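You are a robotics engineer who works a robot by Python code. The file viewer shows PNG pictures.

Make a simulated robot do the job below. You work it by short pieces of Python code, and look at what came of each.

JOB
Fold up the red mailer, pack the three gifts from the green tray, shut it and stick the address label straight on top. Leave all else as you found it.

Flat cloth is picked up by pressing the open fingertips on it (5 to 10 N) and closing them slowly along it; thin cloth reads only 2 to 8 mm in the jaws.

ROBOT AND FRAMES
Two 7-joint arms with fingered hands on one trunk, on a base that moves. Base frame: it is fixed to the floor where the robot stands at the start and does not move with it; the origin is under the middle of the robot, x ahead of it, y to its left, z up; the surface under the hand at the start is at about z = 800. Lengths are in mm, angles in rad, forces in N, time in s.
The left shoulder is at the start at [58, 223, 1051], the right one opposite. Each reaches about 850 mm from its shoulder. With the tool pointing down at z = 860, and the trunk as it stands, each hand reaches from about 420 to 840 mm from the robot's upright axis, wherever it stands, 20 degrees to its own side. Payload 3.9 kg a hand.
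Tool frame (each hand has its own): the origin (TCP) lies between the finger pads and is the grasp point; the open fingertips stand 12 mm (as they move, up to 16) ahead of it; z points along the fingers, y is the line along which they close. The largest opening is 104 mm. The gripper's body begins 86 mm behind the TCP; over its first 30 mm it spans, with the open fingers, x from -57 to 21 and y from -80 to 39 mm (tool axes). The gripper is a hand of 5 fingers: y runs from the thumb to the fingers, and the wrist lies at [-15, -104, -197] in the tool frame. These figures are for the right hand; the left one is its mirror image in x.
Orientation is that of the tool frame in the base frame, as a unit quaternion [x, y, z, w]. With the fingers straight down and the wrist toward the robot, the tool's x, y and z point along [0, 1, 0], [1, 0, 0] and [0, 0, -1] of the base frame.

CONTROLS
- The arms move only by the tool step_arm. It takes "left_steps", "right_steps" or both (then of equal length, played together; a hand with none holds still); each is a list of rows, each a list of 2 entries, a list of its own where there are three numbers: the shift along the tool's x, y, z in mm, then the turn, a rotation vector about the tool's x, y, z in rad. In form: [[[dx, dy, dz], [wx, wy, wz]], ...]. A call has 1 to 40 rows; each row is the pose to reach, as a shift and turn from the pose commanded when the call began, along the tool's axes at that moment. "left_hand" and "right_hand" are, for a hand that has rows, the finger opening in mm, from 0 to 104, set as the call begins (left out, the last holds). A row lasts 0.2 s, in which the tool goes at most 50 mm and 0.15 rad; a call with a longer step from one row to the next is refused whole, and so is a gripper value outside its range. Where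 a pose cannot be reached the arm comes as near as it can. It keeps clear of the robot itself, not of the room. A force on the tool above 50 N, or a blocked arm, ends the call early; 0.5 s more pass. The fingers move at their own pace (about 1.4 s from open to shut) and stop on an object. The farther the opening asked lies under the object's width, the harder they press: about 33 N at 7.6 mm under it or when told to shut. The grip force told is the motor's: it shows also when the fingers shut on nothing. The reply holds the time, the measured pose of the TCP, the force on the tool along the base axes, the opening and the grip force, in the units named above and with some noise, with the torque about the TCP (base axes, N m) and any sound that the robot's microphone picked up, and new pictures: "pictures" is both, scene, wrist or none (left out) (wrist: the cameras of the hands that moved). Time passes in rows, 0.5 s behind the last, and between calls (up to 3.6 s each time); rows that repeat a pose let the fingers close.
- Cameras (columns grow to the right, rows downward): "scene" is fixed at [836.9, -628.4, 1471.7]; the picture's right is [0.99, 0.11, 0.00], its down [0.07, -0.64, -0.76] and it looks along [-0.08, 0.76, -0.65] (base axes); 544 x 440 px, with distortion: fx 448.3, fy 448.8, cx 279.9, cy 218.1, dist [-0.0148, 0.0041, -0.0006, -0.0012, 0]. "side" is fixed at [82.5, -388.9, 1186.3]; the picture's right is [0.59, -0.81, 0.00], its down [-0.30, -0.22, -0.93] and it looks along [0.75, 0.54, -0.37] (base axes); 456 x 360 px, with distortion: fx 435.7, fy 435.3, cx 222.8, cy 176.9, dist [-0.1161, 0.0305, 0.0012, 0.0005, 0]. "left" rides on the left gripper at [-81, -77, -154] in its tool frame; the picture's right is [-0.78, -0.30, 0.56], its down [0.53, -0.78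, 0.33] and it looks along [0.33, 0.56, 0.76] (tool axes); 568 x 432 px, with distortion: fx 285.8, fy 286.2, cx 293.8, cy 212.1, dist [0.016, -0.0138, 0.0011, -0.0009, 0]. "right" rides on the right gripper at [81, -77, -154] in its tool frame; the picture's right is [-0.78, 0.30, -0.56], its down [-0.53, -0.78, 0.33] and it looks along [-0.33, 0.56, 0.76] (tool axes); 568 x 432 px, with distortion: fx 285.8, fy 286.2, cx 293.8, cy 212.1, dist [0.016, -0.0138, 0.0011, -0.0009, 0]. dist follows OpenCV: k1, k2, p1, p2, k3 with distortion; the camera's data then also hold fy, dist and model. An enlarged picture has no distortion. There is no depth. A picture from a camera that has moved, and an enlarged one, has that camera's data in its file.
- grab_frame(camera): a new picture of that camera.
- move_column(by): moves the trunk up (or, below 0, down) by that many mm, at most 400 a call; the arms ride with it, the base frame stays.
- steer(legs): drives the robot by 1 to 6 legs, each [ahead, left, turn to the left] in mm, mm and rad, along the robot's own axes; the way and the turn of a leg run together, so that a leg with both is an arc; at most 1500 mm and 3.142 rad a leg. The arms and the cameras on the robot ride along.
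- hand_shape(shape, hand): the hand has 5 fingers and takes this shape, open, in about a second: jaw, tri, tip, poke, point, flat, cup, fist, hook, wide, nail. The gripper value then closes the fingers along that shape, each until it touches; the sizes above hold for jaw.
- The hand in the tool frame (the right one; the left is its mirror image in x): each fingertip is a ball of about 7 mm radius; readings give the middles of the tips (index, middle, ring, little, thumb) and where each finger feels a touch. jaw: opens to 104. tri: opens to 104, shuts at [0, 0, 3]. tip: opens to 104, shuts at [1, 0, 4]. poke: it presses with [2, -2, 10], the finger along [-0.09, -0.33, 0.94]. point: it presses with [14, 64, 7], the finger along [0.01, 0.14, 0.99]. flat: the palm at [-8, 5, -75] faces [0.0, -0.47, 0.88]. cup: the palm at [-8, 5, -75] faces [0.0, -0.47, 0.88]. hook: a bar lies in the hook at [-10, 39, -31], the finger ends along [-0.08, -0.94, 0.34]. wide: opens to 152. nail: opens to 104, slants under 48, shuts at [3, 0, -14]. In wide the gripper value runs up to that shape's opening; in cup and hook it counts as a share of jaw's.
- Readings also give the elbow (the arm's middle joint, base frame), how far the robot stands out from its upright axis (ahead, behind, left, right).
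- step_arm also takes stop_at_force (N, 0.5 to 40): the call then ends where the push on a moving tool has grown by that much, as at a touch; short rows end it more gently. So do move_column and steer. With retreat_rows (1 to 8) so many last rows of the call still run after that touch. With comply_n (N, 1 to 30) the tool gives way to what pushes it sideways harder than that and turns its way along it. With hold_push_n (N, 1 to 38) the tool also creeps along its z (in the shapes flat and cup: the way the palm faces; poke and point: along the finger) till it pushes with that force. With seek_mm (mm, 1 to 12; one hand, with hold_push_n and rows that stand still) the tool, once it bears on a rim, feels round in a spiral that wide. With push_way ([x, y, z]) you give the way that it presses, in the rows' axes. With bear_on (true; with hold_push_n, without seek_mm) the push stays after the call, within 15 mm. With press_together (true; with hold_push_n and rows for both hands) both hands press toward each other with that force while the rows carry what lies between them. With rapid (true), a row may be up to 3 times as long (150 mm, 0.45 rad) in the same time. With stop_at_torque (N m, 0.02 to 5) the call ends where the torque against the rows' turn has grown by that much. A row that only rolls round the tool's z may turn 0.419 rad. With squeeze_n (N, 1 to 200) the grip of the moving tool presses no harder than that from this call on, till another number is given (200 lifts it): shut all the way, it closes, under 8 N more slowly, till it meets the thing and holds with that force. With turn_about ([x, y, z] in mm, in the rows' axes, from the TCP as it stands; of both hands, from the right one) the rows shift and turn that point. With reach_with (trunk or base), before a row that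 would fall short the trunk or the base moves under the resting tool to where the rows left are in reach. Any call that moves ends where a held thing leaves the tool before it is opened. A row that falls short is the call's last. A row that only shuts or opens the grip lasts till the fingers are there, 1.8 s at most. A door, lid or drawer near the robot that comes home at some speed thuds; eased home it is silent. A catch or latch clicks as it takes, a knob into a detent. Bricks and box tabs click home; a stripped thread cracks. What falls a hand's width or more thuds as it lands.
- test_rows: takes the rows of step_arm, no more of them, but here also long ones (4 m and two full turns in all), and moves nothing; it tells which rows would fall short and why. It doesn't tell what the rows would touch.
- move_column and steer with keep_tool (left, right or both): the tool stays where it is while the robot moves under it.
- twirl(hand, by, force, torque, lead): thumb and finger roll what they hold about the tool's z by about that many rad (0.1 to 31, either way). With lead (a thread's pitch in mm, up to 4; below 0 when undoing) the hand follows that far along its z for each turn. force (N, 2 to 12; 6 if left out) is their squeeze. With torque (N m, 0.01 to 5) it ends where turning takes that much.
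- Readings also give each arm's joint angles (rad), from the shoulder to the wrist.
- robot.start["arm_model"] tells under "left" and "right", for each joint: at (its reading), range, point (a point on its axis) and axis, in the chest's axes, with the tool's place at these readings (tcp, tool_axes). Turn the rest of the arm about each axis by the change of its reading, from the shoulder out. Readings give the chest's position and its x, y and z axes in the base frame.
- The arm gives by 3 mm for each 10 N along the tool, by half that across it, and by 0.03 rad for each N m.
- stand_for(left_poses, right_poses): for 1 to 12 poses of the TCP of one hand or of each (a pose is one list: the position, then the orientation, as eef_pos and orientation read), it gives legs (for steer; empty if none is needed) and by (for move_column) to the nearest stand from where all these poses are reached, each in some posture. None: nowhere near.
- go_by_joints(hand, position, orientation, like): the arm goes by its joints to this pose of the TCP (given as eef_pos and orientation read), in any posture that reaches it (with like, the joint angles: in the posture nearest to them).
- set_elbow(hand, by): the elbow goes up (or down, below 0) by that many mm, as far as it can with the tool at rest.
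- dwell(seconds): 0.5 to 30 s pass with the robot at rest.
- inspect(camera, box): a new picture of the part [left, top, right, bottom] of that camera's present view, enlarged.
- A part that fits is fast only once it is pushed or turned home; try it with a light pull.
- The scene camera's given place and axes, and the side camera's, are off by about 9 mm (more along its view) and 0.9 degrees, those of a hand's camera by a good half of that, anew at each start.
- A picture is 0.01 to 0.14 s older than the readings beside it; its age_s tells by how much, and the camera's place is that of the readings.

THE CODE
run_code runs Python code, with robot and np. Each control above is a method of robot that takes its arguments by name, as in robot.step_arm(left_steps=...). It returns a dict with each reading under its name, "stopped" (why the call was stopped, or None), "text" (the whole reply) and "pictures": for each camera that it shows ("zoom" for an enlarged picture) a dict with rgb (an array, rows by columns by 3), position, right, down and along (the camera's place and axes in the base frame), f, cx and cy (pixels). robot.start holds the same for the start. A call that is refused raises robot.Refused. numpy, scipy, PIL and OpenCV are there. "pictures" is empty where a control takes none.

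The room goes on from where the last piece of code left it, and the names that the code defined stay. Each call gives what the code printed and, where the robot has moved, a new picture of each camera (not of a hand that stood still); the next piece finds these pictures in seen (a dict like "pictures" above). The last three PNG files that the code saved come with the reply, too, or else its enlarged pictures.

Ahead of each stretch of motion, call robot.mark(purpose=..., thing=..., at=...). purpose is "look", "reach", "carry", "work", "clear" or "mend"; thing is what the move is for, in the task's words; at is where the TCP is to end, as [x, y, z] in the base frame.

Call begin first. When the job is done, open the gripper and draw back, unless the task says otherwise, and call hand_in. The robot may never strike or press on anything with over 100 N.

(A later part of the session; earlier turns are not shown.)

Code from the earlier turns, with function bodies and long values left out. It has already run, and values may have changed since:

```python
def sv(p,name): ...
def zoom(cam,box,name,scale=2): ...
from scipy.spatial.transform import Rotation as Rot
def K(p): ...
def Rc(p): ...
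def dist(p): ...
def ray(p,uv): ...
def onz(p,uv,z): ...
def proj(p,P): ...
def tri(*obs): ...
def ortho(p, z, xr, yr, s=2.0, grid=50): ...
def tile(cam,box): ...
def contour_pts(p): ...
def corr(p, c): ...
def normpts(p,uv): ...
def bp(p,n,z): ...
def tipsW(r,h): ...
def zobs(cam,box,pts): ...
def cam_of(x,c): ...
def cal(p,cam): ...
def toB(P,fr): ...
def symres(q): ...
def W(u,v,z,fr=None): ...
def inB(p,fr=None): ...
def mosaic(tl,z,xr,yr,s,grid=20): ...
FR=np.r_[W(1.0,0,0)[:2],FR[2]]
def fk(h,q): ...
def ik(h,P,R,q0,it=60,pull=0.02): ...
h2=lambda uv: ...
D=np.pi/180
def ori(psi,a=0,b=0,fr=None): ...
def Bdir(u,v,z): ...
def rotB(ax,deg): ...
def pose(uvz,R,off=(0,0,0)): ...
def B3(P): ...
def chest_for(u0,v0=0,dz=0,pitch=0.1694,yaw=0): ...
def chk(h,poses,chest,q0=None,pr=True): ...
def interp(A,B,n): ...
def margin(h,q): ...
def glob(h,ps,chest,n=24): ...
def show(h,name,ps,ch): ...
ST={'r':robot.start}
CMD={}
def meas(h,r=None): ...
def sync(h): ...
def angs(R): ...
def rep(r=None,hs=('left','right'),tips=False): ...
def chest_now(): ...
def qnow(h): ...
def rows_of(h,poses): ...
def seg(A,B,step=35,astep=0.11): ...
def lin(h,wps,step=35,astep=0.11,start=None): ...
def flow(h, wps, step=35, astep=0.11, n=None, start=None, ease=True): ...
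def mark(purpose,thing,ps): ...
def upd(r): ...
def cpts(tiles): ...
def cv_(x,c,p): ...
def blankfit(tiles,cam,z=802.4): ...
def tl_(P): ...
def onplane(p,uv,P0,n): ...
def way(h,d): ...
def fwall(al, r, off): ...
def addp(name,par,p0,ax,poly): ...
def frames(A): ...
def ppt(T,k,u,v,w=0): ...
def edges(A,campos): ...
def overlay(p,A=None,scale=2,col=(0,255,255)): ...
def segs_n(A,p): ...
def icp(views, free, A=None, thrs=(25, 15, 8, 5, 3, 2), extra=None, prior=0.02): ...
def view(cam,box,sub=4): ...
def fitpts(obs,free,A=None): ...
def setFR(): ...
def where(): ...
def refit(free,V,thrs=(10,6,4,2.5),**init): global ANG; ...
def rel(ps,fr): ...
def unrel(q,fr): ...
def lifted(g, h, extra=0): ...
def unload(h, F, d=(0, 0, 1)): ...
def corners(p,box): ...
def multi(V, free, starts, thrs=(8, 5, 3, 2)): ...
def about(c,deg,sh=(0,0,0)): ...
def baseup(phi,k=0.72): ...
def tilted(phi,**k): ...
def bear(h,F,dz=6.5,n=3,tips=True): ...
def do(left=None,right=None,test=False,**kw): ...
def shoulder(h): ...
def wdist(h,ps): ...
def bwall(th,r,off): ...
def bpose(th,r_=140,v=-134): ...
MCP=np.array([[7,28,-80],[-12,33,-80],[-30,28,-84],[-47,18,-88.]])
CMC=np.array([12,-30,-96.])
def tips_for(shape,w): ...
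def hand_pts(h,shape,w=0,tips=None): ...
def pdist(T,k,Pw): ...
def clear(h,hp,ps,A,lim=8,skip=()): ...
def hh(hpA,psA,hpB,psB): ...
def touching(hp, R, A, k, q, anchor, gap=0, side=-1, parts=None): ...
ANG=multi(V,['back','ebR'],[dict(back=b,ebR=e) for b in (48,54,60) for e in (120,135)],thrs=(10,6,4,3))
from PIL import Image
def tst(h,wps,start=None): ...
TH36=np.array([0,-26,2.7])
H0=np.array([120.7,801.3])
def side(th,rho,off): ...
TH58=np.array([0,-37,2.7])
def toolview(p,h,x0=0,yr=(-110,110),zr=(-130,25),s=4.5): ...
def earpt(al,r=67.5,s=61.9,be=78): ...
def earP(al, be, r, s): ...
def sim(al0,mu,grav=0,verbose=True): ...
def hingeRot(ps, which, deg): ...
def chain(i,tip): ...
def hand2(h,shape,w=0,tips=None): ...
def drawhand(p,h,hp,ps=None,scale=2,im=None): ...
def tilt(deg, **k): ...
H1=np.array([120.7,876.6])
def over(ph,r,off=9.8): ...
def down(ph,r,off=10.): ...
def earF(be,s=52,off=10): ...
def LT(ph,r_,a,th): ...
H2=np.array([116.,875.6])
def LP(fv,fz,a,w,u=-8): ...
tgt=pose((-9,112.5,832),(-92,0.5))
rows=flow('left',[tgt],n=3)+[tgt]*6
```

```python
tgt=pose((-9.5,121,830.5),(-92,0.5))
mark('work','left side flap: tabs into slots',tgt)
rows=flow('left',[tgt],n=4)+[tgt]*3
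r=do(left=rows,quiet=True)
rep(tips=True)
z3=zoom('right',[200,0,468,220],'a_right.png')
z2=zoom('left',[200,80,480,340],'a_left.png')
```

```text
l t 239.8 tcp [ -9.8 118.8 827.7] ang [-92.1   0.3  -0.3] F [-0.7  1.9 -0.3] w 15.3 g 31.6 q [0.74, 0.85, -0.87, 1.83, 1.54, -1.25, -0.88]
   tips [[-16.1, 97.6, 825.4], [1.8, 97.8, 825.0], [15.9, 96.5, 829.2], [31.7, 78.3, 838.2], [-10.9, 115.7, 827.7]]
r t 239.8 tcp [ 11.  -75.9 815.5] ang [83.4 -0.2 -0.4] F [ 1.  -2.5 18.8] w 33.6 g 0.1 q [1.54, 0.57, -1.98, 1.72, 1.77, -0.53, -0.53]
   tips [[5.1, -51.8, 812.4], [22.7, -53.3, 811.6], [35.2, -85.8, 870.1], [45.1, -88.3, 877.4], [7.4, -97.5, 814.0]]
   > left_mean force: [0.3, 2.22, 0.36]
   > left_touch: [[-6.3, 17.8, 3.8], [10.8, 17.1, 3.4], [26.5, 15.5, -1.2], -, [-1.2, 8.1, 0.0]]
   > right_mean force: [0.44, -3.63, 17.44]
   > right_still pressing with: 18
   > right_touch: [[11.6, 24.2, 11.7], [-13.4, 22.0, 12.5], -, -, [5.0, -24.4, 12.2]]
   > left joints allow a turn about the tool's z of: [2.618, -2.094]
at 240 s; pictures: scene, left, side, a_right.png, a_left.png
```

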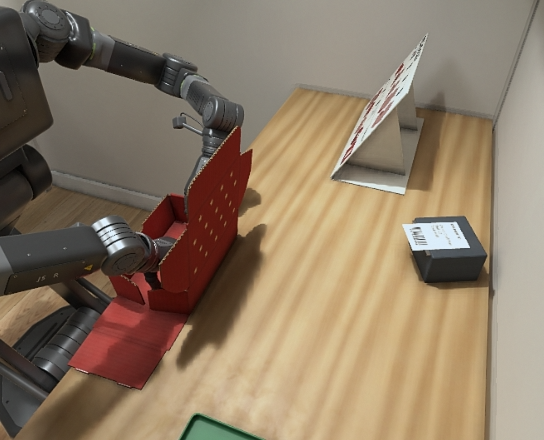

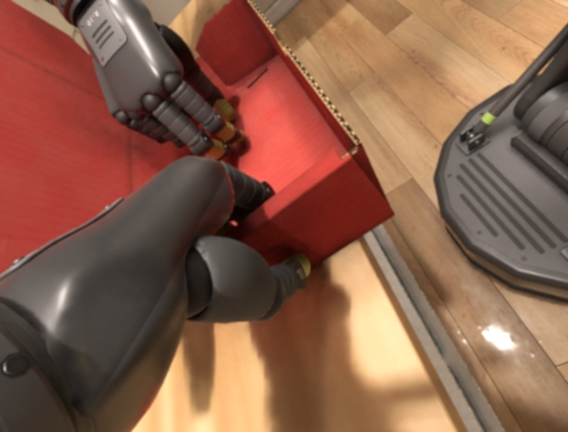

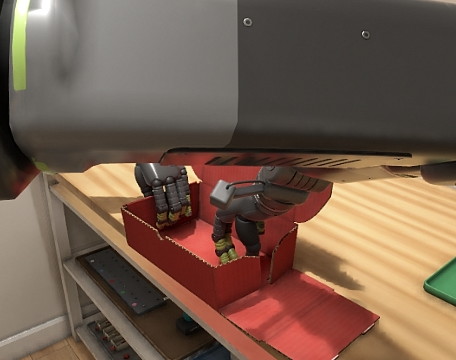

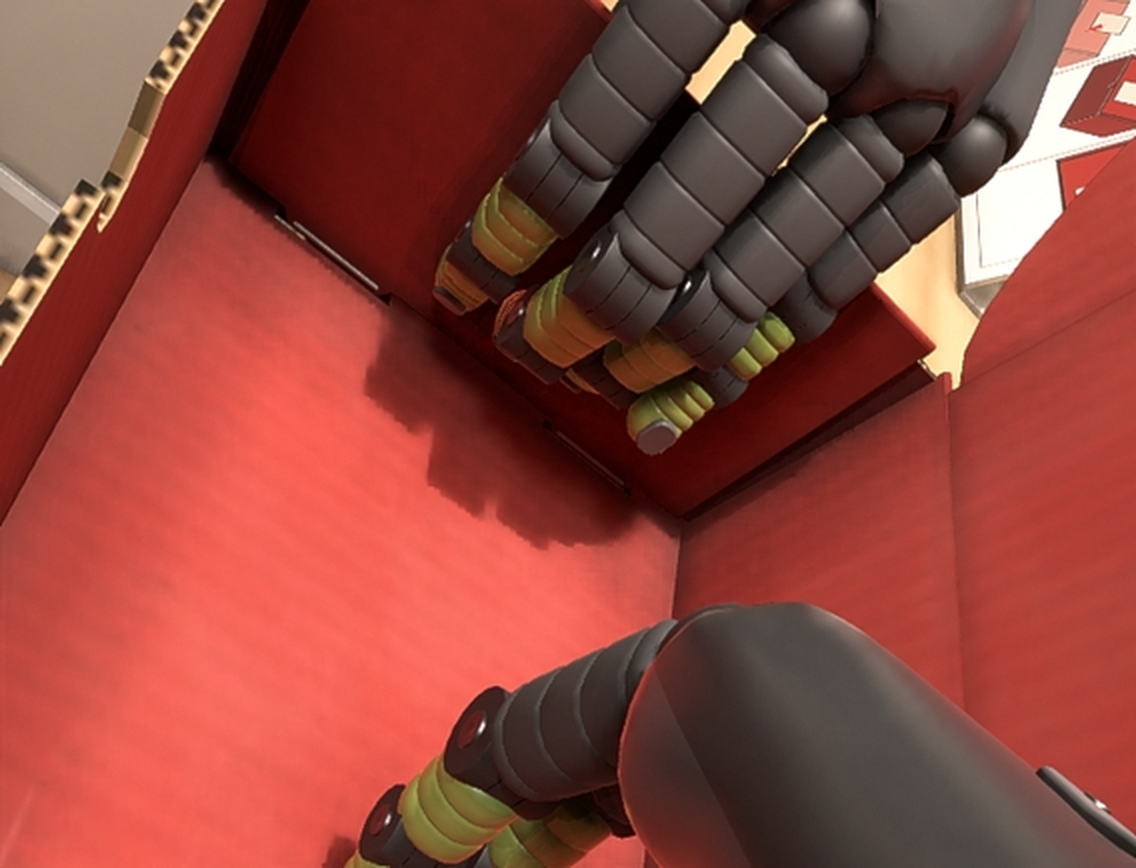

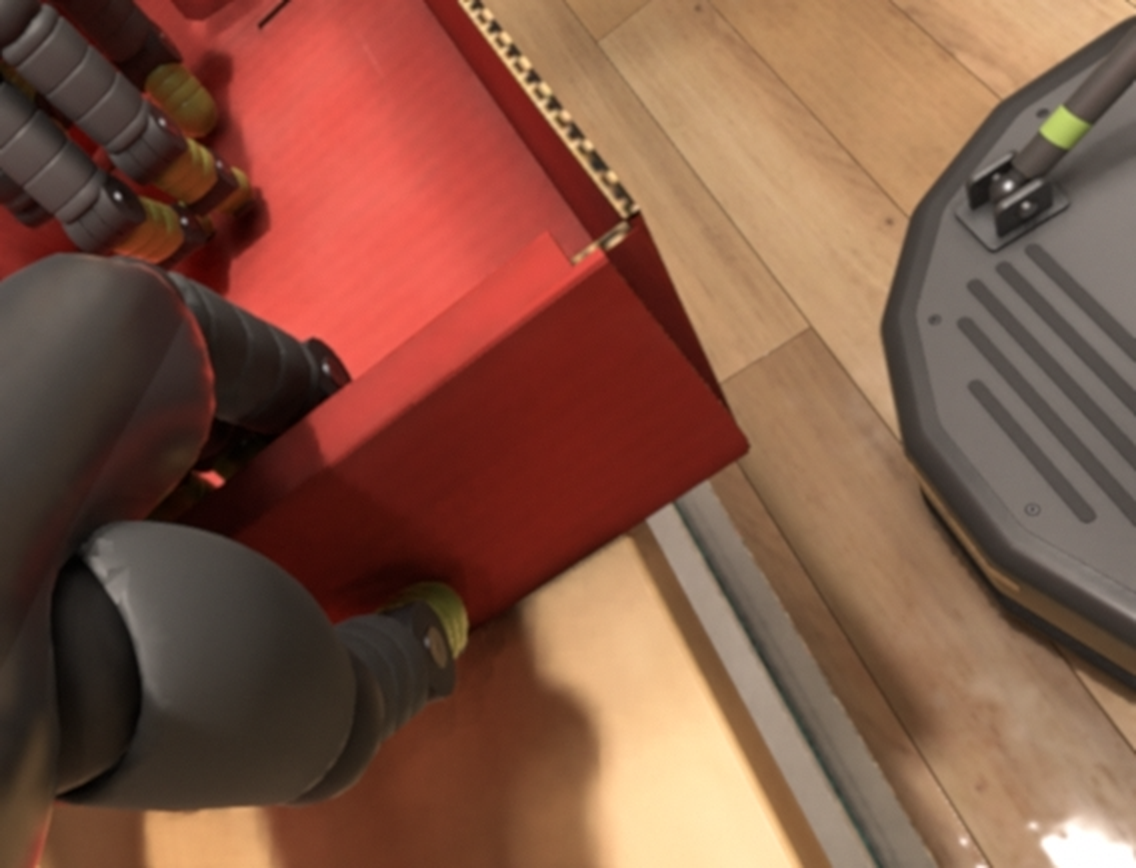

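```python
print(ST['r']['text'][-600:])
z1=zoom('right',[245,35,305,85],'a_1.png')
z2=zoom('right',[315,85,375,135],'a_2.png')
z3=zoom('side',[120,160,220,240],'a_3.png')
```

```text
[-9.0, 23.8, 4.0], [-25.6, -6.9, -54.4], [-35.7, -8.2, -61.7], [1.2, -21.9, 1.4]]
right_touch: [[11.6, 24.2, 11.7], [-13.4, 22.0, 12.5], -, -, [5.0, -24.4, 12.2]]
right_joint angles: [1.545, 0.574, -1.983, 1.724, 1.768, -0.531, -0.527]
right_elbow: [361.1, -381.7, 1139.4]
left joints allow a turn about the tool's z of: [2.618, -2.094]
trunk travel left (down, up): [-284.0, 107.0]
robot x, y, heading: [163.3, 67.6, -0.259]
stands out: [485.0, 376.0, 539.0, 460.0]
chest position: [146.1, 74.8, 1170.8]
chest axes: [[0.9659, -0.2556, -0.0424], [0.2558, 0.9667, -0.0007], [0.0411, -0.0102, 0.9991]]
at 240 s; pictures: a_1.png, a_2.png, a_3.png
```

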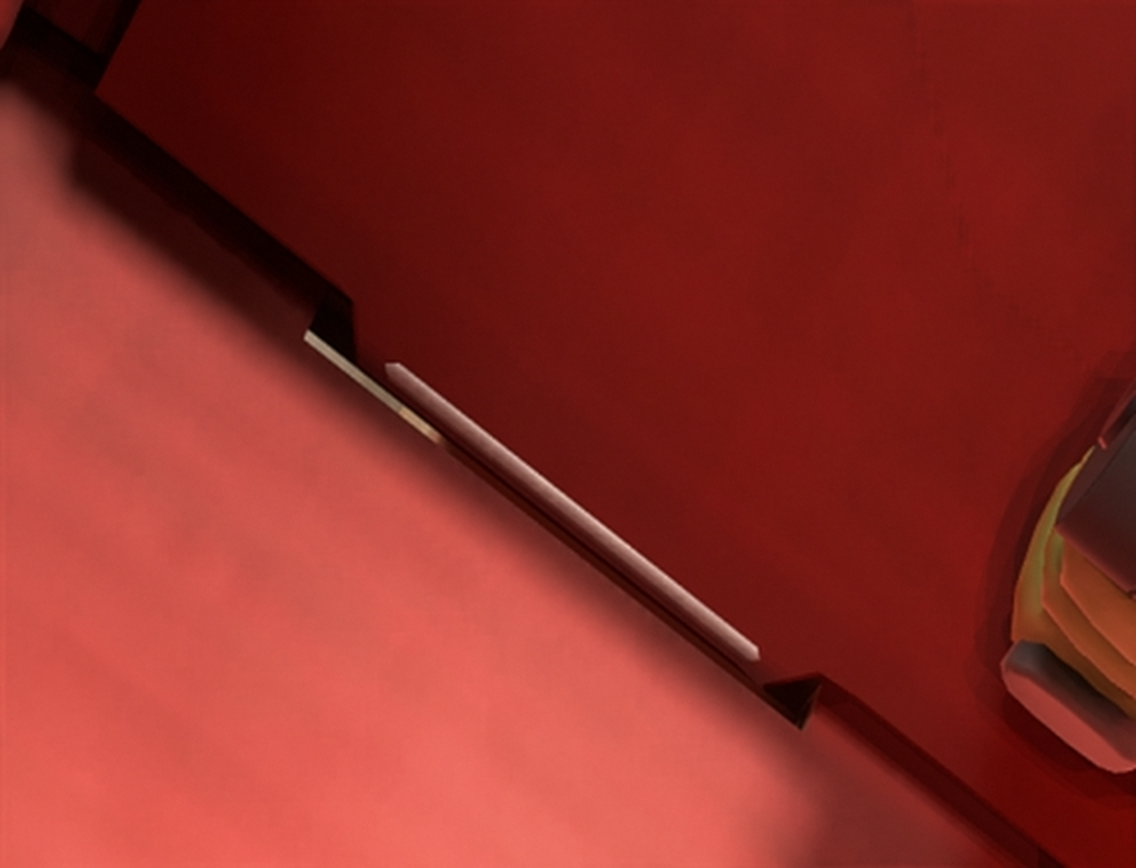

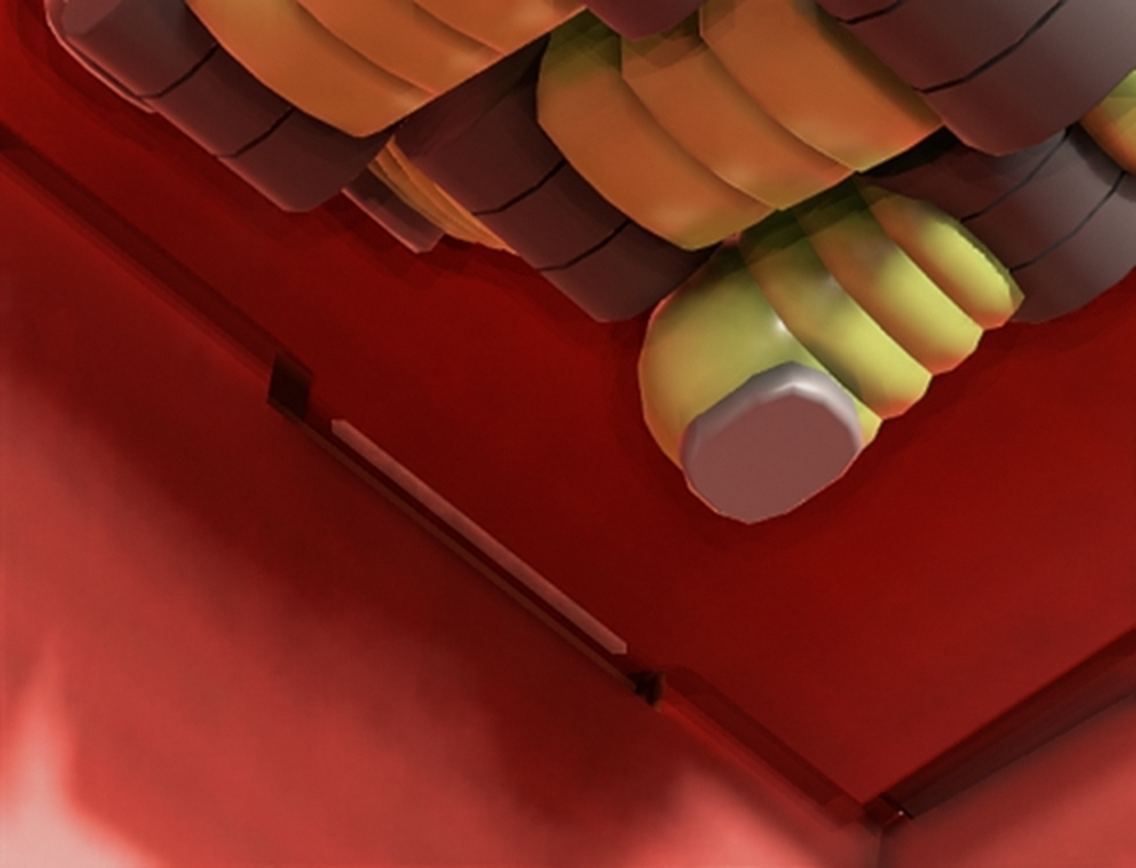

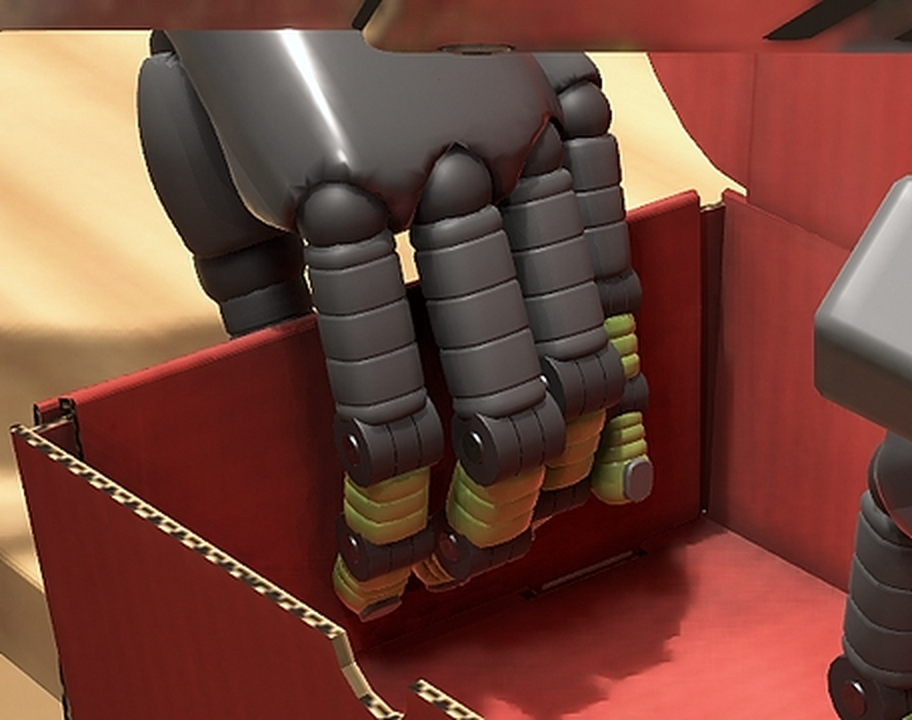

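```python
def _snd(r):
    for l in r.get('text','').split('\n'):
        if any(k in l.lower() for k in ('sound','click','heard','thud','crack')): print('   SOUND>',l)
def tile(cam,box):
    r=robot.inspect(camera=cam,box=box); _snd(r); return r['pictures']['zoom']
def zoom(cam,box,name,scale=2):
    p=tile(cam,box); im=Image.fromarray(p['rgb'])
    if scale!=1: im=im.resize((int(im.width*scale),int(im.height*scale)),Image.LANCZOS)
    im.save(name); return p
V=[view('scene',[30,90,330,400]),view('right',[100,0,468,400]),view('side',[90,140,400,350]),view('left',[100,20,568,432])]
ANG.update(outL=90,strL=90,innL=90,efL=90,ebL=90)
P0=W(0,-13,0); FRprev=FR.copy()
refit(['x','y','th','front','back'],V,x=P0[0],y=P0[1])
for i,n in ((0,'a_1.png'),(1,'a_2.png'),(2,'a_3.png')): Image.fromarray(overlay(V[i][0])).save(n)
```

```text
fit: {'x': 566.9, 'y': -4.7, 'th': -12.5, 'front': 85.0, 'back': 83.6} pts [49, 400, 157, 137] rms 1.04
blank in start frame [-89.8  31.5] turn 2.4
at 240 s; pictures: a_1.png, a_2.png, a_3.png
```

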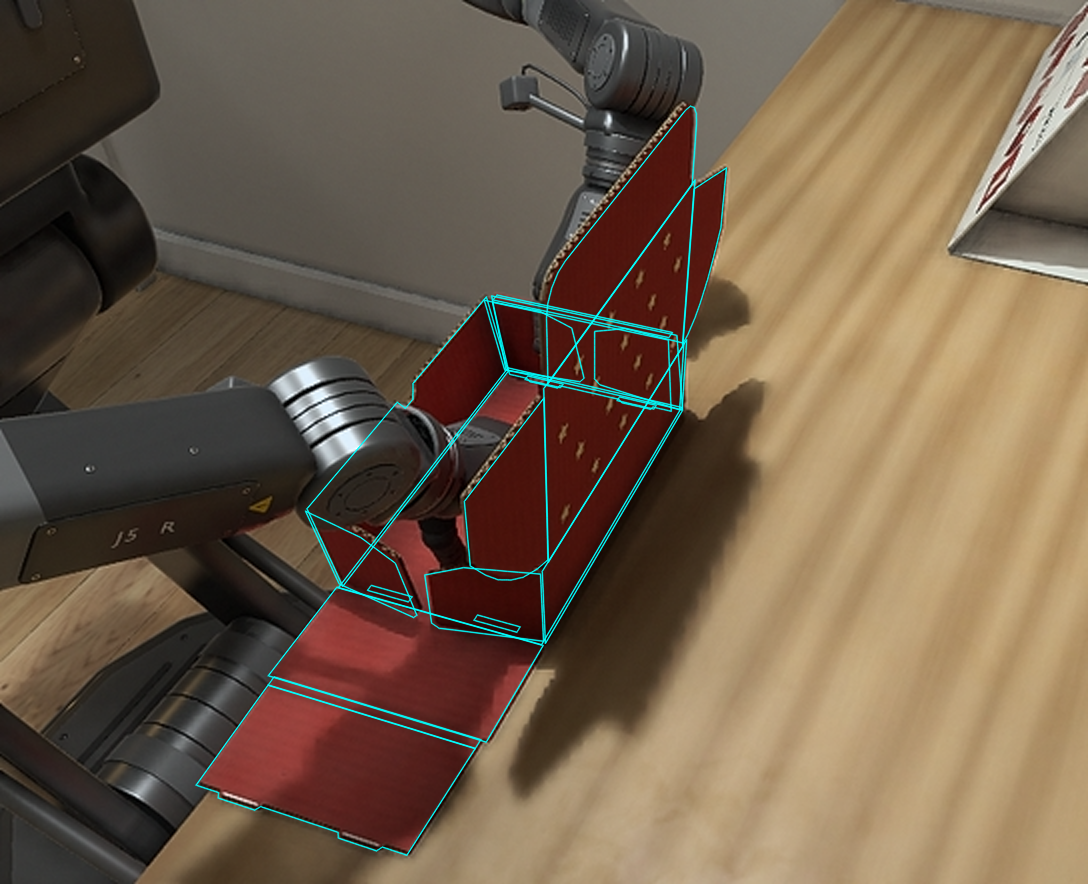

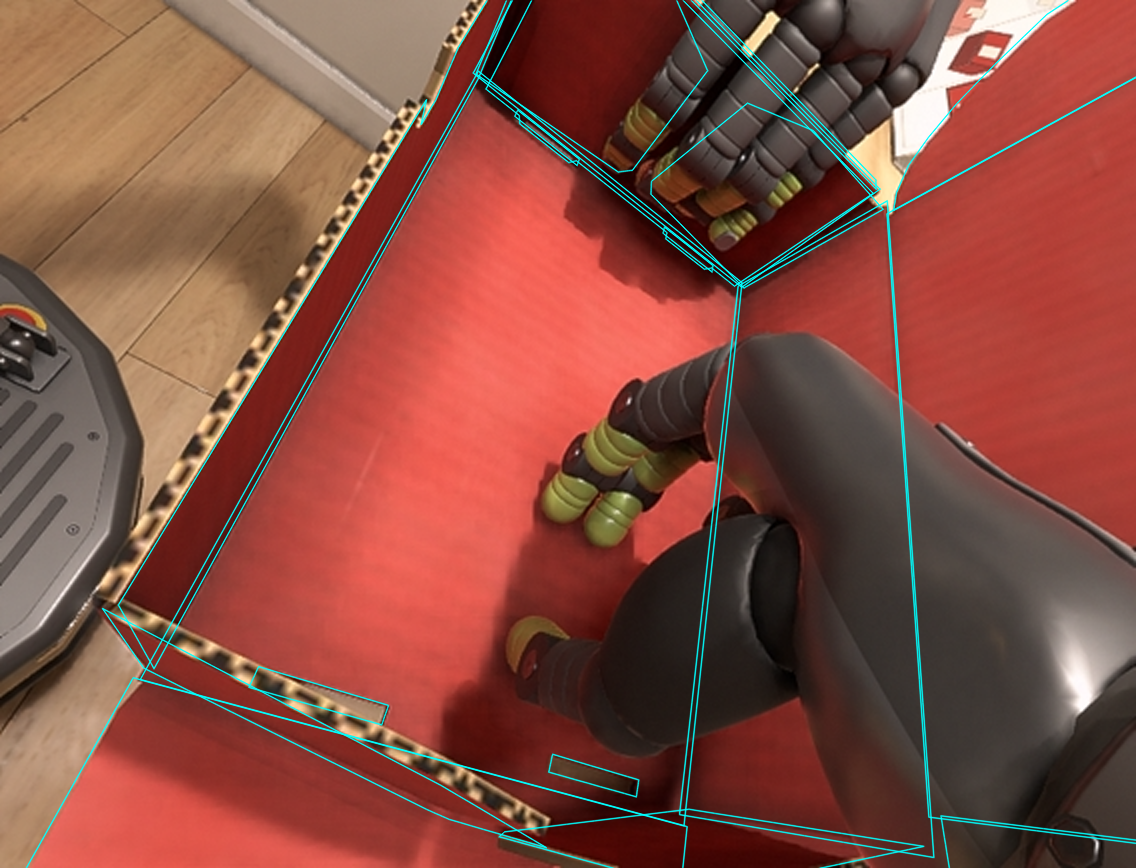

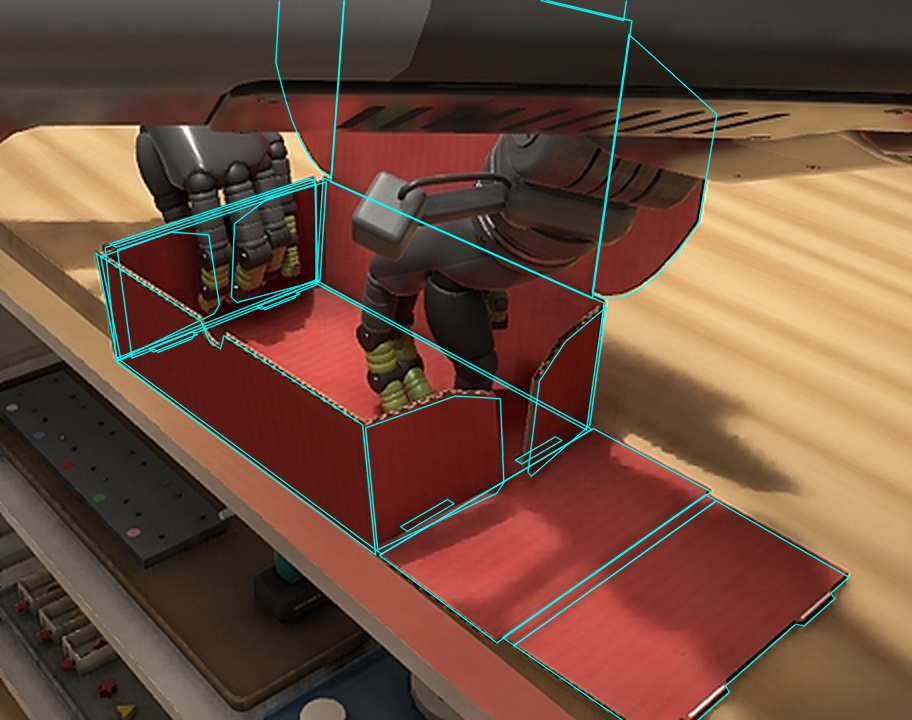

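```python
import types
g=globals()
print([k for k,v in g.items() if isinstance(v,types.FunctionType)])
def isposes(v):
    try: return isinstance(v,list) and len(v)>1 and isinstance(v[0],tuple) and isinstance(v[0][1],Rot)
    except: return False
print([(k,len(v)) for k,v in g.items() if isposes(v)])
print(H0,H1,H2,TH36,TH58)
```

```text
['sv', 'zoom', 'K', 'Rc', 'dist', 'ray', 'onz', 'proj', 'tri', 'ortho', 'tile', 'contour_pts', 'least_squares', 'corr', 'normpts', 'bp', 'tipsW', 'zobs', 'cam_of', 'res', 'cal', 'toB', 'symres', 'W', 'inB', 'mosaic', 'fk', 'ik', 'h2', 'ori', 'Bdir', 'rotB', 'pose', 'B3', 'chest_for', 'chk', 'interp', 'chain', 'margin', 'glob', 'show', 'meas', 'sync', 'angs', 'rep', 'chest_now', 'qnow', 'rows_of', 'seg', 'lin', 'flow', 'do', 'mark', 'upd', 'cpts', 'cv_', 'blankfit', 'tl_', 'onplane', 'way', 'fwall', 'addp', 'frames', 'ppt', 'edges', 'overlay', 'segs_n', 'icp', 'view', 'fitpts', 'setFR', 'where', 'f', 'refit', 'rel', 'unrel', 'lifted', 'unload', 'corners', 'multi', 'about', 'baseup', 'tilted', 'bear', '_do', 'shoulder', 'wdist', 'LT', 'bwall', 'bpose', 'tips_for', 'hand_pts', 'pdist', 'clear', 'hh', 'touching', 'tst', 'side', 'earpt', 'toolview', 'minimize', 'earP', 'sim', 'hingeRot', 'over', 'brentq', 'hand2', 'drawhand', 'tilt', 'down', 'earF', 'LP', '_snd']
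[('Lp', 11), ('Rp', 15), ('rows', 7), ('wp', 6), ('arc', 7), ('Lw', 4), ('Rw', 2), ('Rp0', 15), ('plan', 11), ('app', 7), ('fold', 22), ('rel1', 14), ('sw', 5), ('ap', 8), ('allp', 19), ('last', 2), ('relR', 9), ('swL', 9), ('goL', 14), ('goR', 8), ('swb', 17), ('wps', 5), ('swf', 8), ('relL', 5), ('rows1', 13), ('arcL', 8), ('rowsA', 12), ('rowsB', 15), ('outL', 4), ('rowsL', 6), ('rowsR', 7), ('inL', 7), ('inR', 7), ('lift', 6), ('wl', 6), ('wl2', 5), ('arcR', 13), ('rowsE', 5), ('back', 4)]
[120.7 801.3] [120.7 876.6] [116.  875.6] [  0.  -26.    2.7] [  0.  -37.    2.7]
at 240 s; pictures: none, as the robot has not moved
```

```python
def showp(name,off=None):
    L=globals()[name]; print(name)
    for ps in L:
        s='  tcp %s ang %s'%(np.round(B3(ps[0]),0),angs(ps[1]))
        if off is not None: s+=' pt %s'%np.round(B3(ps[0]+ps[1].apply(off)),0)
        print(s)
for n in ['inL','lift','wl','wl2','arcL','rowsL','back','wps','wp']: showp(n,TH36)
print(MCP,CMC)
```

```text
inL
  tcp [-65. 304. 803.] ang [-76.5 -61.9  -0. ] pt [-68. 314. 778.]
  tcp [-63. 294. 802.] ang [-74.6 -61.7  -0. ] pt [-66. 304. 778.]
  tcp [-60. 284. 801.] ang [-72.7 -61.5  -0. ] pt [-63. 294. 777.]
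  tcp [-58. 274. 801.] ang [-71.6 -61.4  -0. ] pt [-61. 283. 777.]
  tcp [-56. 263. 801.] ang [-70.9 -61.2  -0. ] pt [-59. 273. 777.]
  tcp [-54. 256. 801.] ang [-70.4 -61.1  -0. ] pt [-58. 266. 777.]
  tcp [-53. 253. 801.] ang [-70.2 -61.    0. ] pt [-57. 263. 777.]
lift
  tcp [ -9. 232. 868.] ang [-93.2 -53.    0. ] pt [ -8. 245. 846.]
  tcp [ -9. 214. 901.] ang [-93.2 -50.   -0. ] pt [ -8. 229. 880.]
  tcp [-10. 188. 927.] ang [-93.2 -45.    0. ] pt [ -9. 205. 906.]
  tcp [-11. 159. 942.] ang [-93.2 -39.   -0. ] pt [-10. 178. 924.]
  tcp [-12. 127. 950.] ang [-93.2 -32.   -0. ] pt [-11. 147. 934.]
  tcp [-13.  98. 952.] ang [-93.2 -27.    0. ] pt [-12. 120. 937.]
wl
  tcp [-29. 172. 936.] ang [-88.1 -37.    0. ] pt [-29. 191. 919.]
  tcp [-28. 201. 919.] ang [-88.1 -43.   -0. ] pt [-28. 218. 900.]
  tcp [-26. 232. 900.] ang [-89.1 -46.   -0. ] pt [-26. 249. 880.]
  tcp [-26. 293. 904.] ang [-90.1 -48.    0. ] pt [-26. 308. 883.]
  tcp [-18. 303. 875.] ang [-92.1 -49.    0. ] pt [-18. 318. 854.]
  tcp [-15. 282. 855.] ang [-92.1 -50.   -0. ] pt [-15. 297. 833.]
wl2
  tcp [-29. 172. 936.] ang [-88.1 -37.    0. ] pt [-29. 191. 919.]
  tcp [-28. 201. 919.] ang [-88.1 -43.   -0. ] pt [-28. 218. 900.]
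  tcp [-26. 232. 900.] ang [-89.1 -46.   -0. ] pt [-26. 249. 880.]
  tcp [-26. 293. 904.] ang [-90.1 -48.    0. ] pt [-26. 308. 883.]
  tcp [-17. 304. 872.] ang [-92.1 -49.    0. ] pt [-17. 319. 851.]
arcL
  tcp [-71. 192. 838.] ang [-25.4  16.   -0. ] pt [-94. 204. 843.]
  tcp [-42. 193. 841.] ang [-24.4  13.    0. ] pt [-66. 204. 844.]
  tcp [-21. 188. 842.] ang [-23.4  10.   -0. ] pt [-45. 198. 844.]
  tcp [ -4. 175. 843.] ang [-21.4   7.    0. ] pt [-28. 185. 843.]
  tcp [ 12. 155. 844.] ang [-19.4   5.    0. ] pt [-12. 163. 844.]
  tcp [ 24. 128. 846.] ang [-17.4   4.   -0. ] pt [ -1. 136. 845.]
  tcp [ 32. 101. 848.] ang [-15.4   4.    0. ] pt [  7. 108. 847.]
  tcp [ 21.  84. 847.] ang [-15.4   4.    0. ] pt [ -4.  91. 846.]
rowsL
  tcp [-15.  37. 900.] ang [-92.9  -2.    0. ] pt [-14.  63. 896.]
  tcp [-15.  37. 900.] ang [-92.9  -2.    0. ] pt [-14.  63. 896.]
  tcp [-15.  37. 900.] ang [-92.9  -2.    0. ] pt [-14.  63. 896.]
  tcp [-15.  37. 899.] ang [-92.9  -2.    0. ] pt [-14.  63. 895.]
  tcp [-15.  37. 898.] ang [-92.9  -2.    0. ] pt [-14.  63. 894.]
  tcp [-15.  37. 897.] ang [-92.9  -2.    0. ] pt [-14.  63. 894.]
back
  tcp [-30. -53. 853.] ang [ 80.1 -21.    0. ] pt [-34. -76. 842.]
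  tcp [-10. -57. 847.] ang [ 81.1 -14.    0. ] pt [-14. -82. 838.]
  tcp [  6. -63. 831.] ang [82.1 -5.   0. ] pt [  2. -88. 826.]
  tcp [  7. -66. 816.] ang [83.1  0.   0. ] pt [  3. -92. 814.]
wps
  tcp [ 51. 222. 920.] ang [-65.4 -20.    0. ] pt [ 41. 244. 909.]
  tcp [ 13. 266. 873.] ang [-95.4 -35.    0. ] pt [ 14. 285. 856.]
  tcp [  5. 187. 904.] ang [-95.4 -35.    0. ] pt [  7. 207. 887.]
  tcp [ -1. 127. 874.] ang [-95.4 -15.   -0. ] pt [  2. 151. 864.]
  tcp [  1. 123. 830.] ang [-95.4   0.    0. ] pt [  4. 149. 827.]
wp
  tcp [-12.  92. 946.] ang [-93.4 -25.   -0. ] pt [-10. 115. 933.]
  tcp [-12.  80. 942.] ang [-93.4 -22.    0. ] pt [-11. 104. 930.]
  tcp [-13.  68. 936.] ang [-93.4 -18.   -0. ] pt [-12.  92. 925.]
  tcp [-14.  56. 927.] ang [-93.4 -13.   -0. ] pt [-13.  80. 919.]
  tcp [-15.  45. 916.] ang [-93.4  -8.    0. ] pt [-14.  70. 910.]
  tcp [-16.  36. 906.] ang [-93.4  -4.    0. ] pt [-14.  62. 902.]
[[  7.  28. -80.]
 [-12.  33. -80.]
 [-30.  28. -84.]
 [-47.  18. -88.]] [ 12. -30. -96.]
at 240 s; pictures: none, as the robot has not moved
```

```python
rep()
PL,RL=CMD['left']; print('cmdL',np.round(B3(PL),1),angs(RL))
Pm,Rm=meas('right'); print('cmdR',np.round(B3(CMD['right'][0]),1),angs(CMD['right'][1]))
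c=W(-8,117.5,0); Ry=Rot.from_euler('z',-3.6*D)
yawL=(c+Ry.apply(PL-c),Ry*RL)
up=[pose((8,-66,850),(83,0)),pose((0,-80,905),(82,-6)),pose((-35,-190,915),(78,-28)),pose((-55,-270,885),(76,-45))]
Rrows=flow('right',up,step=38)
Lrows=[CMD['left']]*3+interp(CMD['left'],yawL,6)
print(len(Rrows))
for ps in Rrows: print(np.round(B3(ps[0])),angs(ps[1]),wdist('right',ps),clear('right',hand2('right','tri',34),ps,ANG,lim=10))
print('open jaw at end',clear('right',hand2('right','jaw',104),Rrows[-1],ANG,lim=25))
do(left=Lrows,right=Rrows,test=True)
for w,v,a in ((64,101,8),(56,104,8),(64,101,4)):
    ps=pose((-12,v-w/2-7.3,810),(-90,a),(2.5,w/2+7.3,4)); print(w,v,a,np.round(B3(ps[0])),clear('left',hand2('left','jaw',w),ps,ANG,lim=14))
```

```text
l t 239.8 tcp [ -7.9 130.8 827.7] ang [-93.    0.3  -0.3] F [-0.6  1.9 -0.3] w 15.3 g 31.6 q [0.74, 0.85, -0.87, 1.83, 1.54, -1.25, -0.88]
r t 239.8 tcp [ 10.  -64.1 815.5] ang [82.6 -0.2 -0.4] F [ 1.  -2.5 18.8] w 33.6 g 0.1 q [1.54, 0.57, -1.98, 1.72, 1.77, -0.53, -0.53]
   > left_mean force: [0.3, 2.22, 0.36]
   > left_touch: [[-6.3, 17.8, 3.8], [10.8, 17.1, 3.4], [26.5, 15.5, -1.2], -, [-1.2, 8.1, 0.0]]
   > right_mean force: [0.44, -3.63, 17.44]
   > right_still pressing with: 18
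   > right_touch: [[11.6, 24.2, 11.7], [-13.4, 22.0, 12.5], -, -, [5.0, -24.4, 12.2]]
   > left joints allow a turn about the tool's z of: [2.618, -2.094]
cmdL [ -7.6 133.  830.5] [-92.9   0.5  -0. ]
cmdR [  7.3 -62.1 806.5] [83.1  0.   0. ]
11
[  8. -63. 824.] [83.  0.  0.] 441 []
[  8. -67. 860.] [82.8 -1.  -0. ] 429 []
[  3. -74. 895.] [82.3 -4.2 -0. ] 413 []
[ -5. -91. 908.] [81.3 -9.7 -0.1] 398 []
[ -14. -120.  912.] [ 80.3 -15.6  -0.2] 387 []
[ -25. -154.  914.] [ 79.3 -21.4  -0.2] 383 []
[ -34. -186.  915.] [ 78.1 -27.3  -0. ] 388 []
[ -42. -215.  911.] [ 77.4 -33.2  -0.1] 400 []
[ -49. -243.  900.] [ 76.7 -39.1  -0.1] 421 []
[ -53. -262.  890.] [ 76.2 -43.2  -0. ] 440 []
[ -55. -270.  885.] [ 76. -45.   0.] 448 []
open jaw at end []
11 rows: every row is in reach
left fingertips at the last pose, as now bent (base frame): [[576.0, 107.0, 826.0], [594.0, 102.0, 826.0], [608.0, 97.0, 830.0], [617.0, 75.0, 839.0], [587.0, 123.0, 829.0]]
right fingertips at the last pose, as now bent (base frame): [[453.0, -239.0, 898.0], [470.0, -247.0, 899.0], [455.0, -311.0, 919.0], [463.0, -321.0, 923.0], [446.0, -273.0, 867.0]]
64 101 8 [-15. 100. 819.] ['base-middle 0(-3,62,in)', 'efL-thumb -1(-145,178,out)', 'outL-thumbbase -6(-22,205,out)', 'strL-thumbbase -6(-22,192,out)', 'innL-thumbbase -2(-22,192,in)', 'table-middle 3']
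56 104 8 [-14. 103. 819.] ['base-middle 0(-3,69,in)', 'efL-thumb -0(-144,178,out)', 'outL-thumbbase -6(-22,204,out)', 'strL-thumbbase -6(-22,190,out)', 'innL-thumbbase -1(-22,193,in)', 'table-middle 3']
64 101 4 [-15. 101. 817.] ['base-middle 0(-3,62,in)', 'efL-thumbbase 0(-151,177,out)', 'outL-thumbbase -6(-22,201,out)', 'strL-thumbbase -6(-22,187,out)', 'innL-thumbbase -0(-22,197,in)', 'table-middle 3']
at 240 s; pictures: scene, side
```

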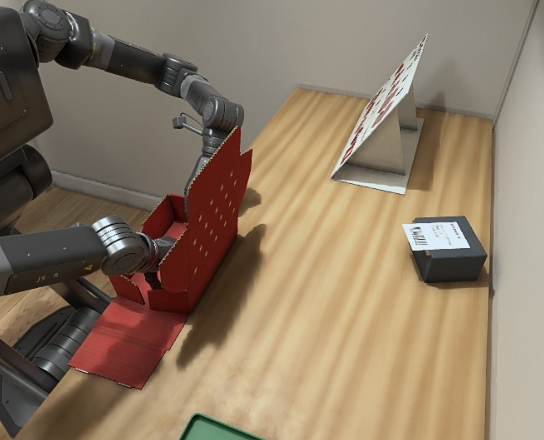

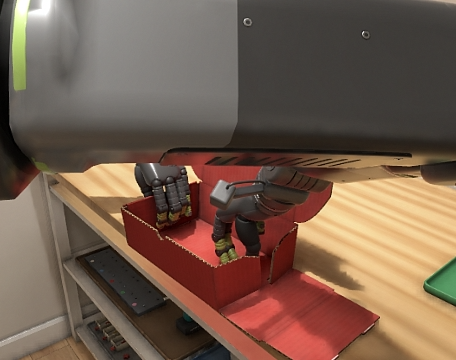

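```python
for w,v,a in ((84,120,6),(76,120,6),(76,116,4),(70,122,4)):
    ps=pose((-12,v-w/2-7.3,810),(-90,a),(2.5,w/2+7.3,4)); print(w,v,a,np.round(B3(ps[0])),[c for c in clear('left',hand2('left','jaw',w),ps,ANG,lim=14) if 'base-m' not in c])
mark('carry','red mailer: turn it so the right flap overhangs',yawL)
r=do(left=Lrows,right=Rrows,quiet=True); rep()
upd(robot.hand_shape(shape='jaw',hand='right')); rep(hs=['right'])
V=[view('scene',[30,90,330,420]),view('side',[90,140,400,360]),view('right',[100,0,568,400])]
A=about((-8,117.5),-3.6) if False else None
P0=c+Ry.apply(W(0,0,0)-c)
refit(['x','y','th'],V[:2],x=P0[0],y=P0[1],th=ANG['th']-3.6)
for i,n in ((0,'a_1.png'),(1,'a_2.png'),(2,'a_3.png')): Image.fromarray(overlay(V[i][0])).save(n)
```

```text
84 120 6 [-14. 119. 819.] ['outL-thumbbase 13(-22,204,out)', 'strL-thumbbase 14(-22,167,out)', 'table-middle 3']
76 120 6 [-15. 119. 819.] ['outL-thumbbase 12(-22,204,out)', 'strL-thumbbase 12(-22,168,out)', 'table-middle 3']
76 116 4 [-15. 116. 817.] ['outL-thumbbase 10(-22,201,out)', 'strL-thumbbase 10(-22,170,out)', 'table-middle 3']
70 122 4 [-15. 122. 817.] ['table-middle 3']
l t 243.3 tcp [ -6.3 131.6 828.4] ang [-96.5   0.4  -0.2] F [-0.4  0.5  0.5] w 14.9 g 32.0 q [0.76, 0.83, -0.87, 1.8, 1.56, -1.29, -0.95]
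r t 243.3 tcp [ -55.1 -272.4  884.7] ang [ 76.  -44.9  -0.5] F [ 0.1 -0.1 -1.2] w 33.2 g 0.0 q [0.32, 1.28, -0.73, 1.71, 2.86, -1.0, -1.94]
   > left_touch: [[-6.3, 19.0, 2.5], [10.8, 15.4, 3.1], [27.4, 11.8, -0.8], -, [-0.5, 7.7, -0.2]]
   > left joints allow a turn about the tool's z of: [2.618, -2.269]
   > right joints allow a turn about the tool's z of: [1.396, -2.094]
r t 244.2 tcp [ -55.  -272.2  884.7] ang [ 76.  -44.8  -0.4] F [0.2 0.2 0.5] w 96.8 g 0.0 q [0.32, 1.28, -0.73, 1.71, 2.86, -1.0, -1.94]
   > left_touch: [[-5.6, 18.4, 2.3], [11.4, 17.3, 2.6], [26.8, 13.3, -1.8], -, [-1.4, 8.4, -0.2]]
fit: {'x': 564.9, 'y': -3.2, 'th': -16.1} pts [27, 81] rms 1.30
blank in start frame [-92.1  32.5] turn -1.1
at 245 s; pictures: scene, right, left, side, a_1.png, a_2.png, a_3.png
```

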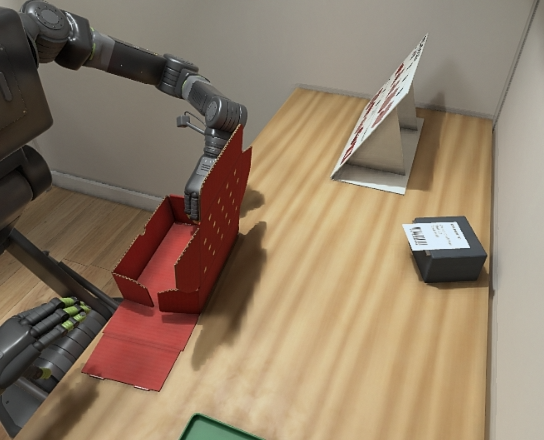

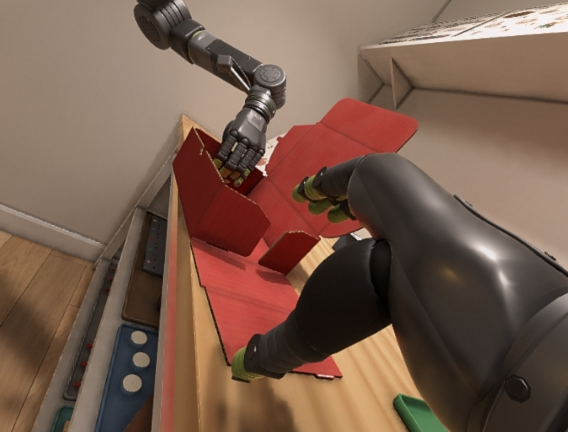

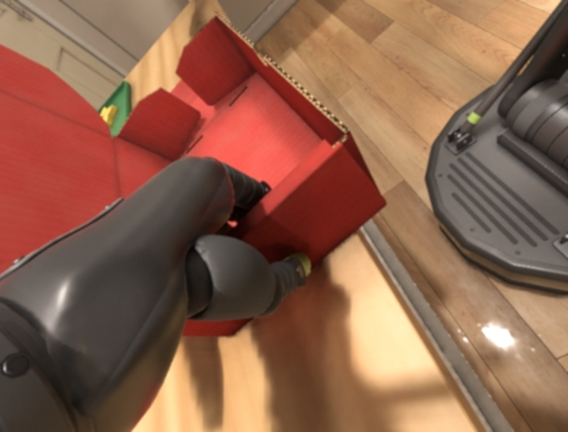

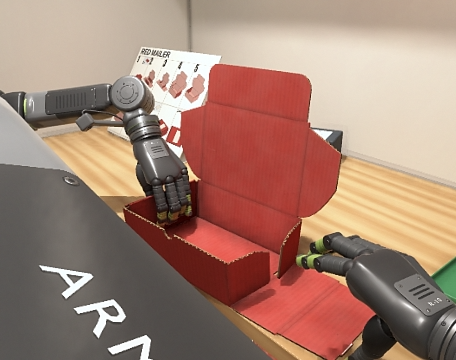

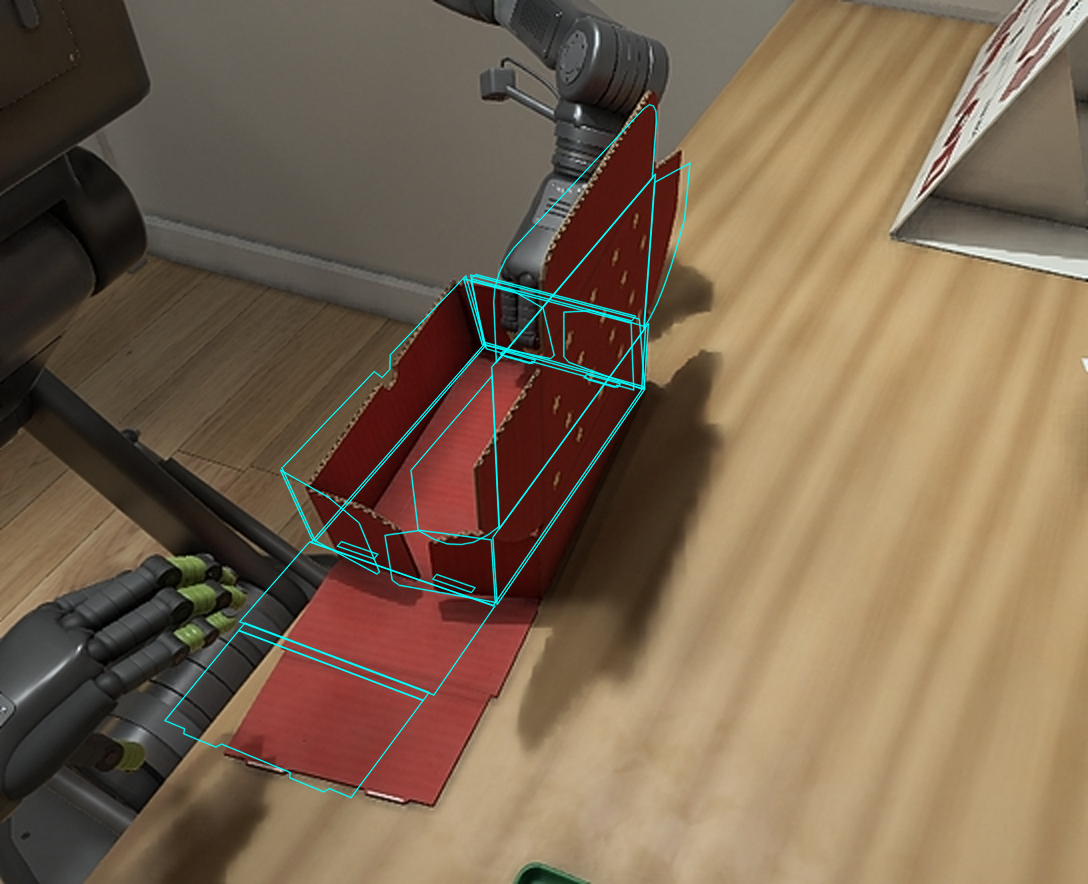

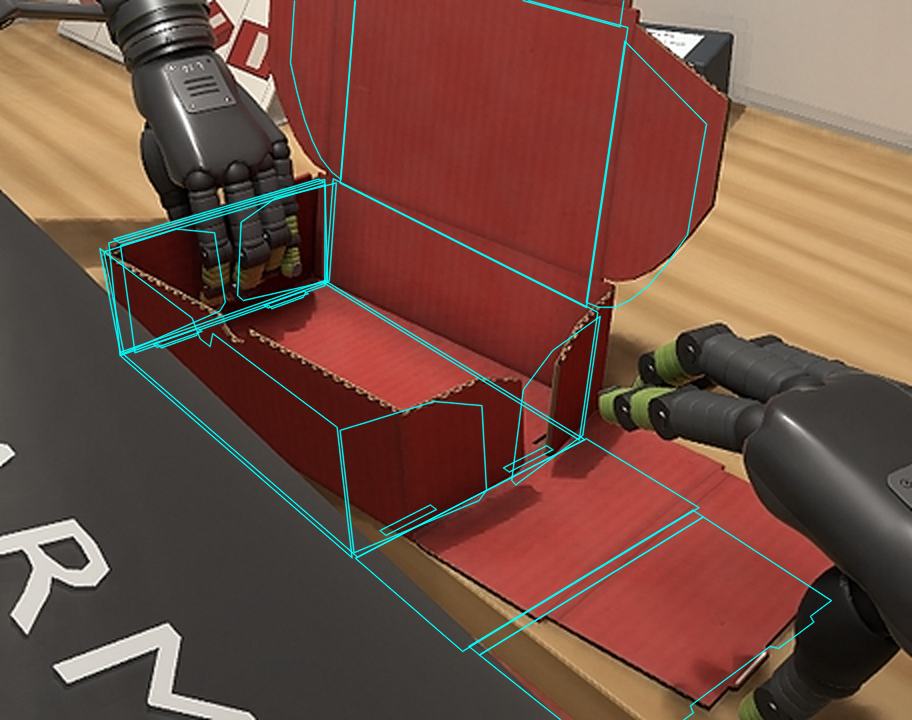

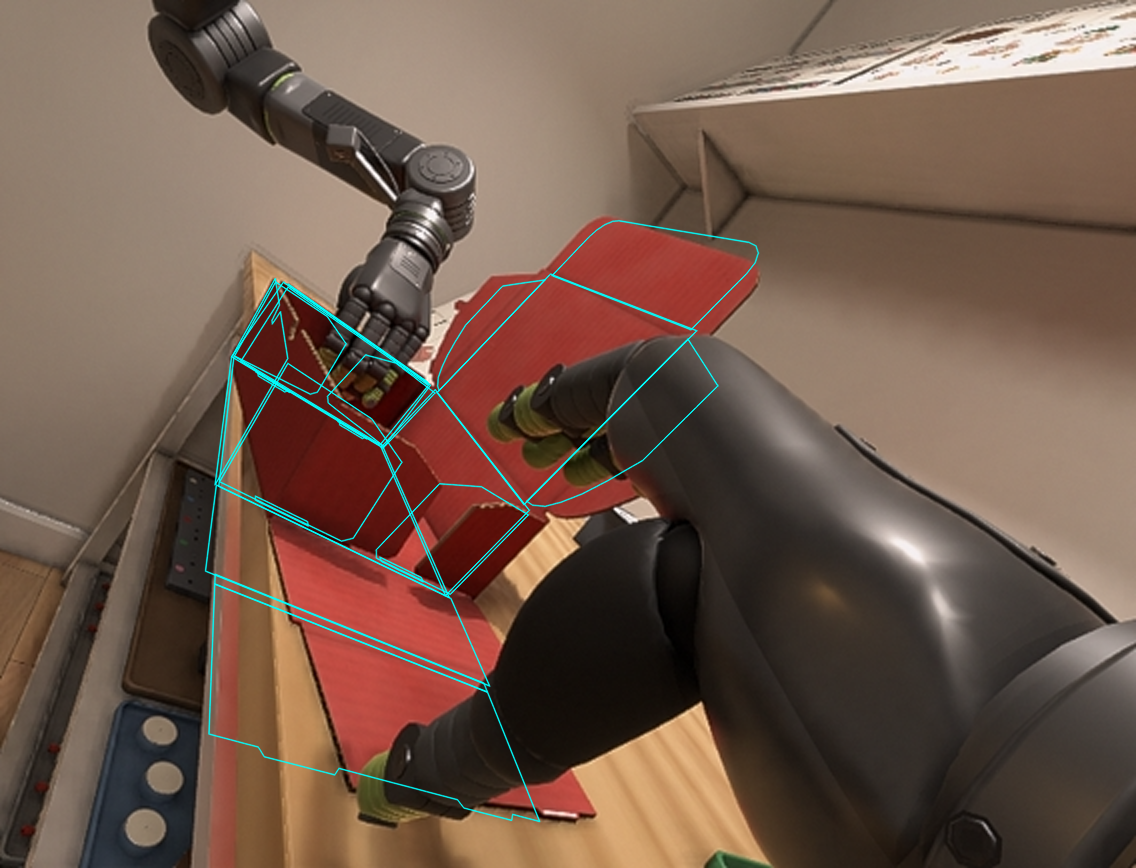

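```python
V.append(view('left',[100,0,568,432]))
def startabout(c,th):  # box pose turned about world point c (which is box point (-8,117.5))
    R=Rot.from_euler('z',th*D); P=c-R.apply([-8,117.5,0]); return dict(x=P[0],y=P[1],th=th)
st=[startabout(c,t) for t in (-10,-8,-6,-4)]
res_=multi(V,['x','y','th'],st)
```

```text
at 247 s; pictures: 588_zoom.png
```

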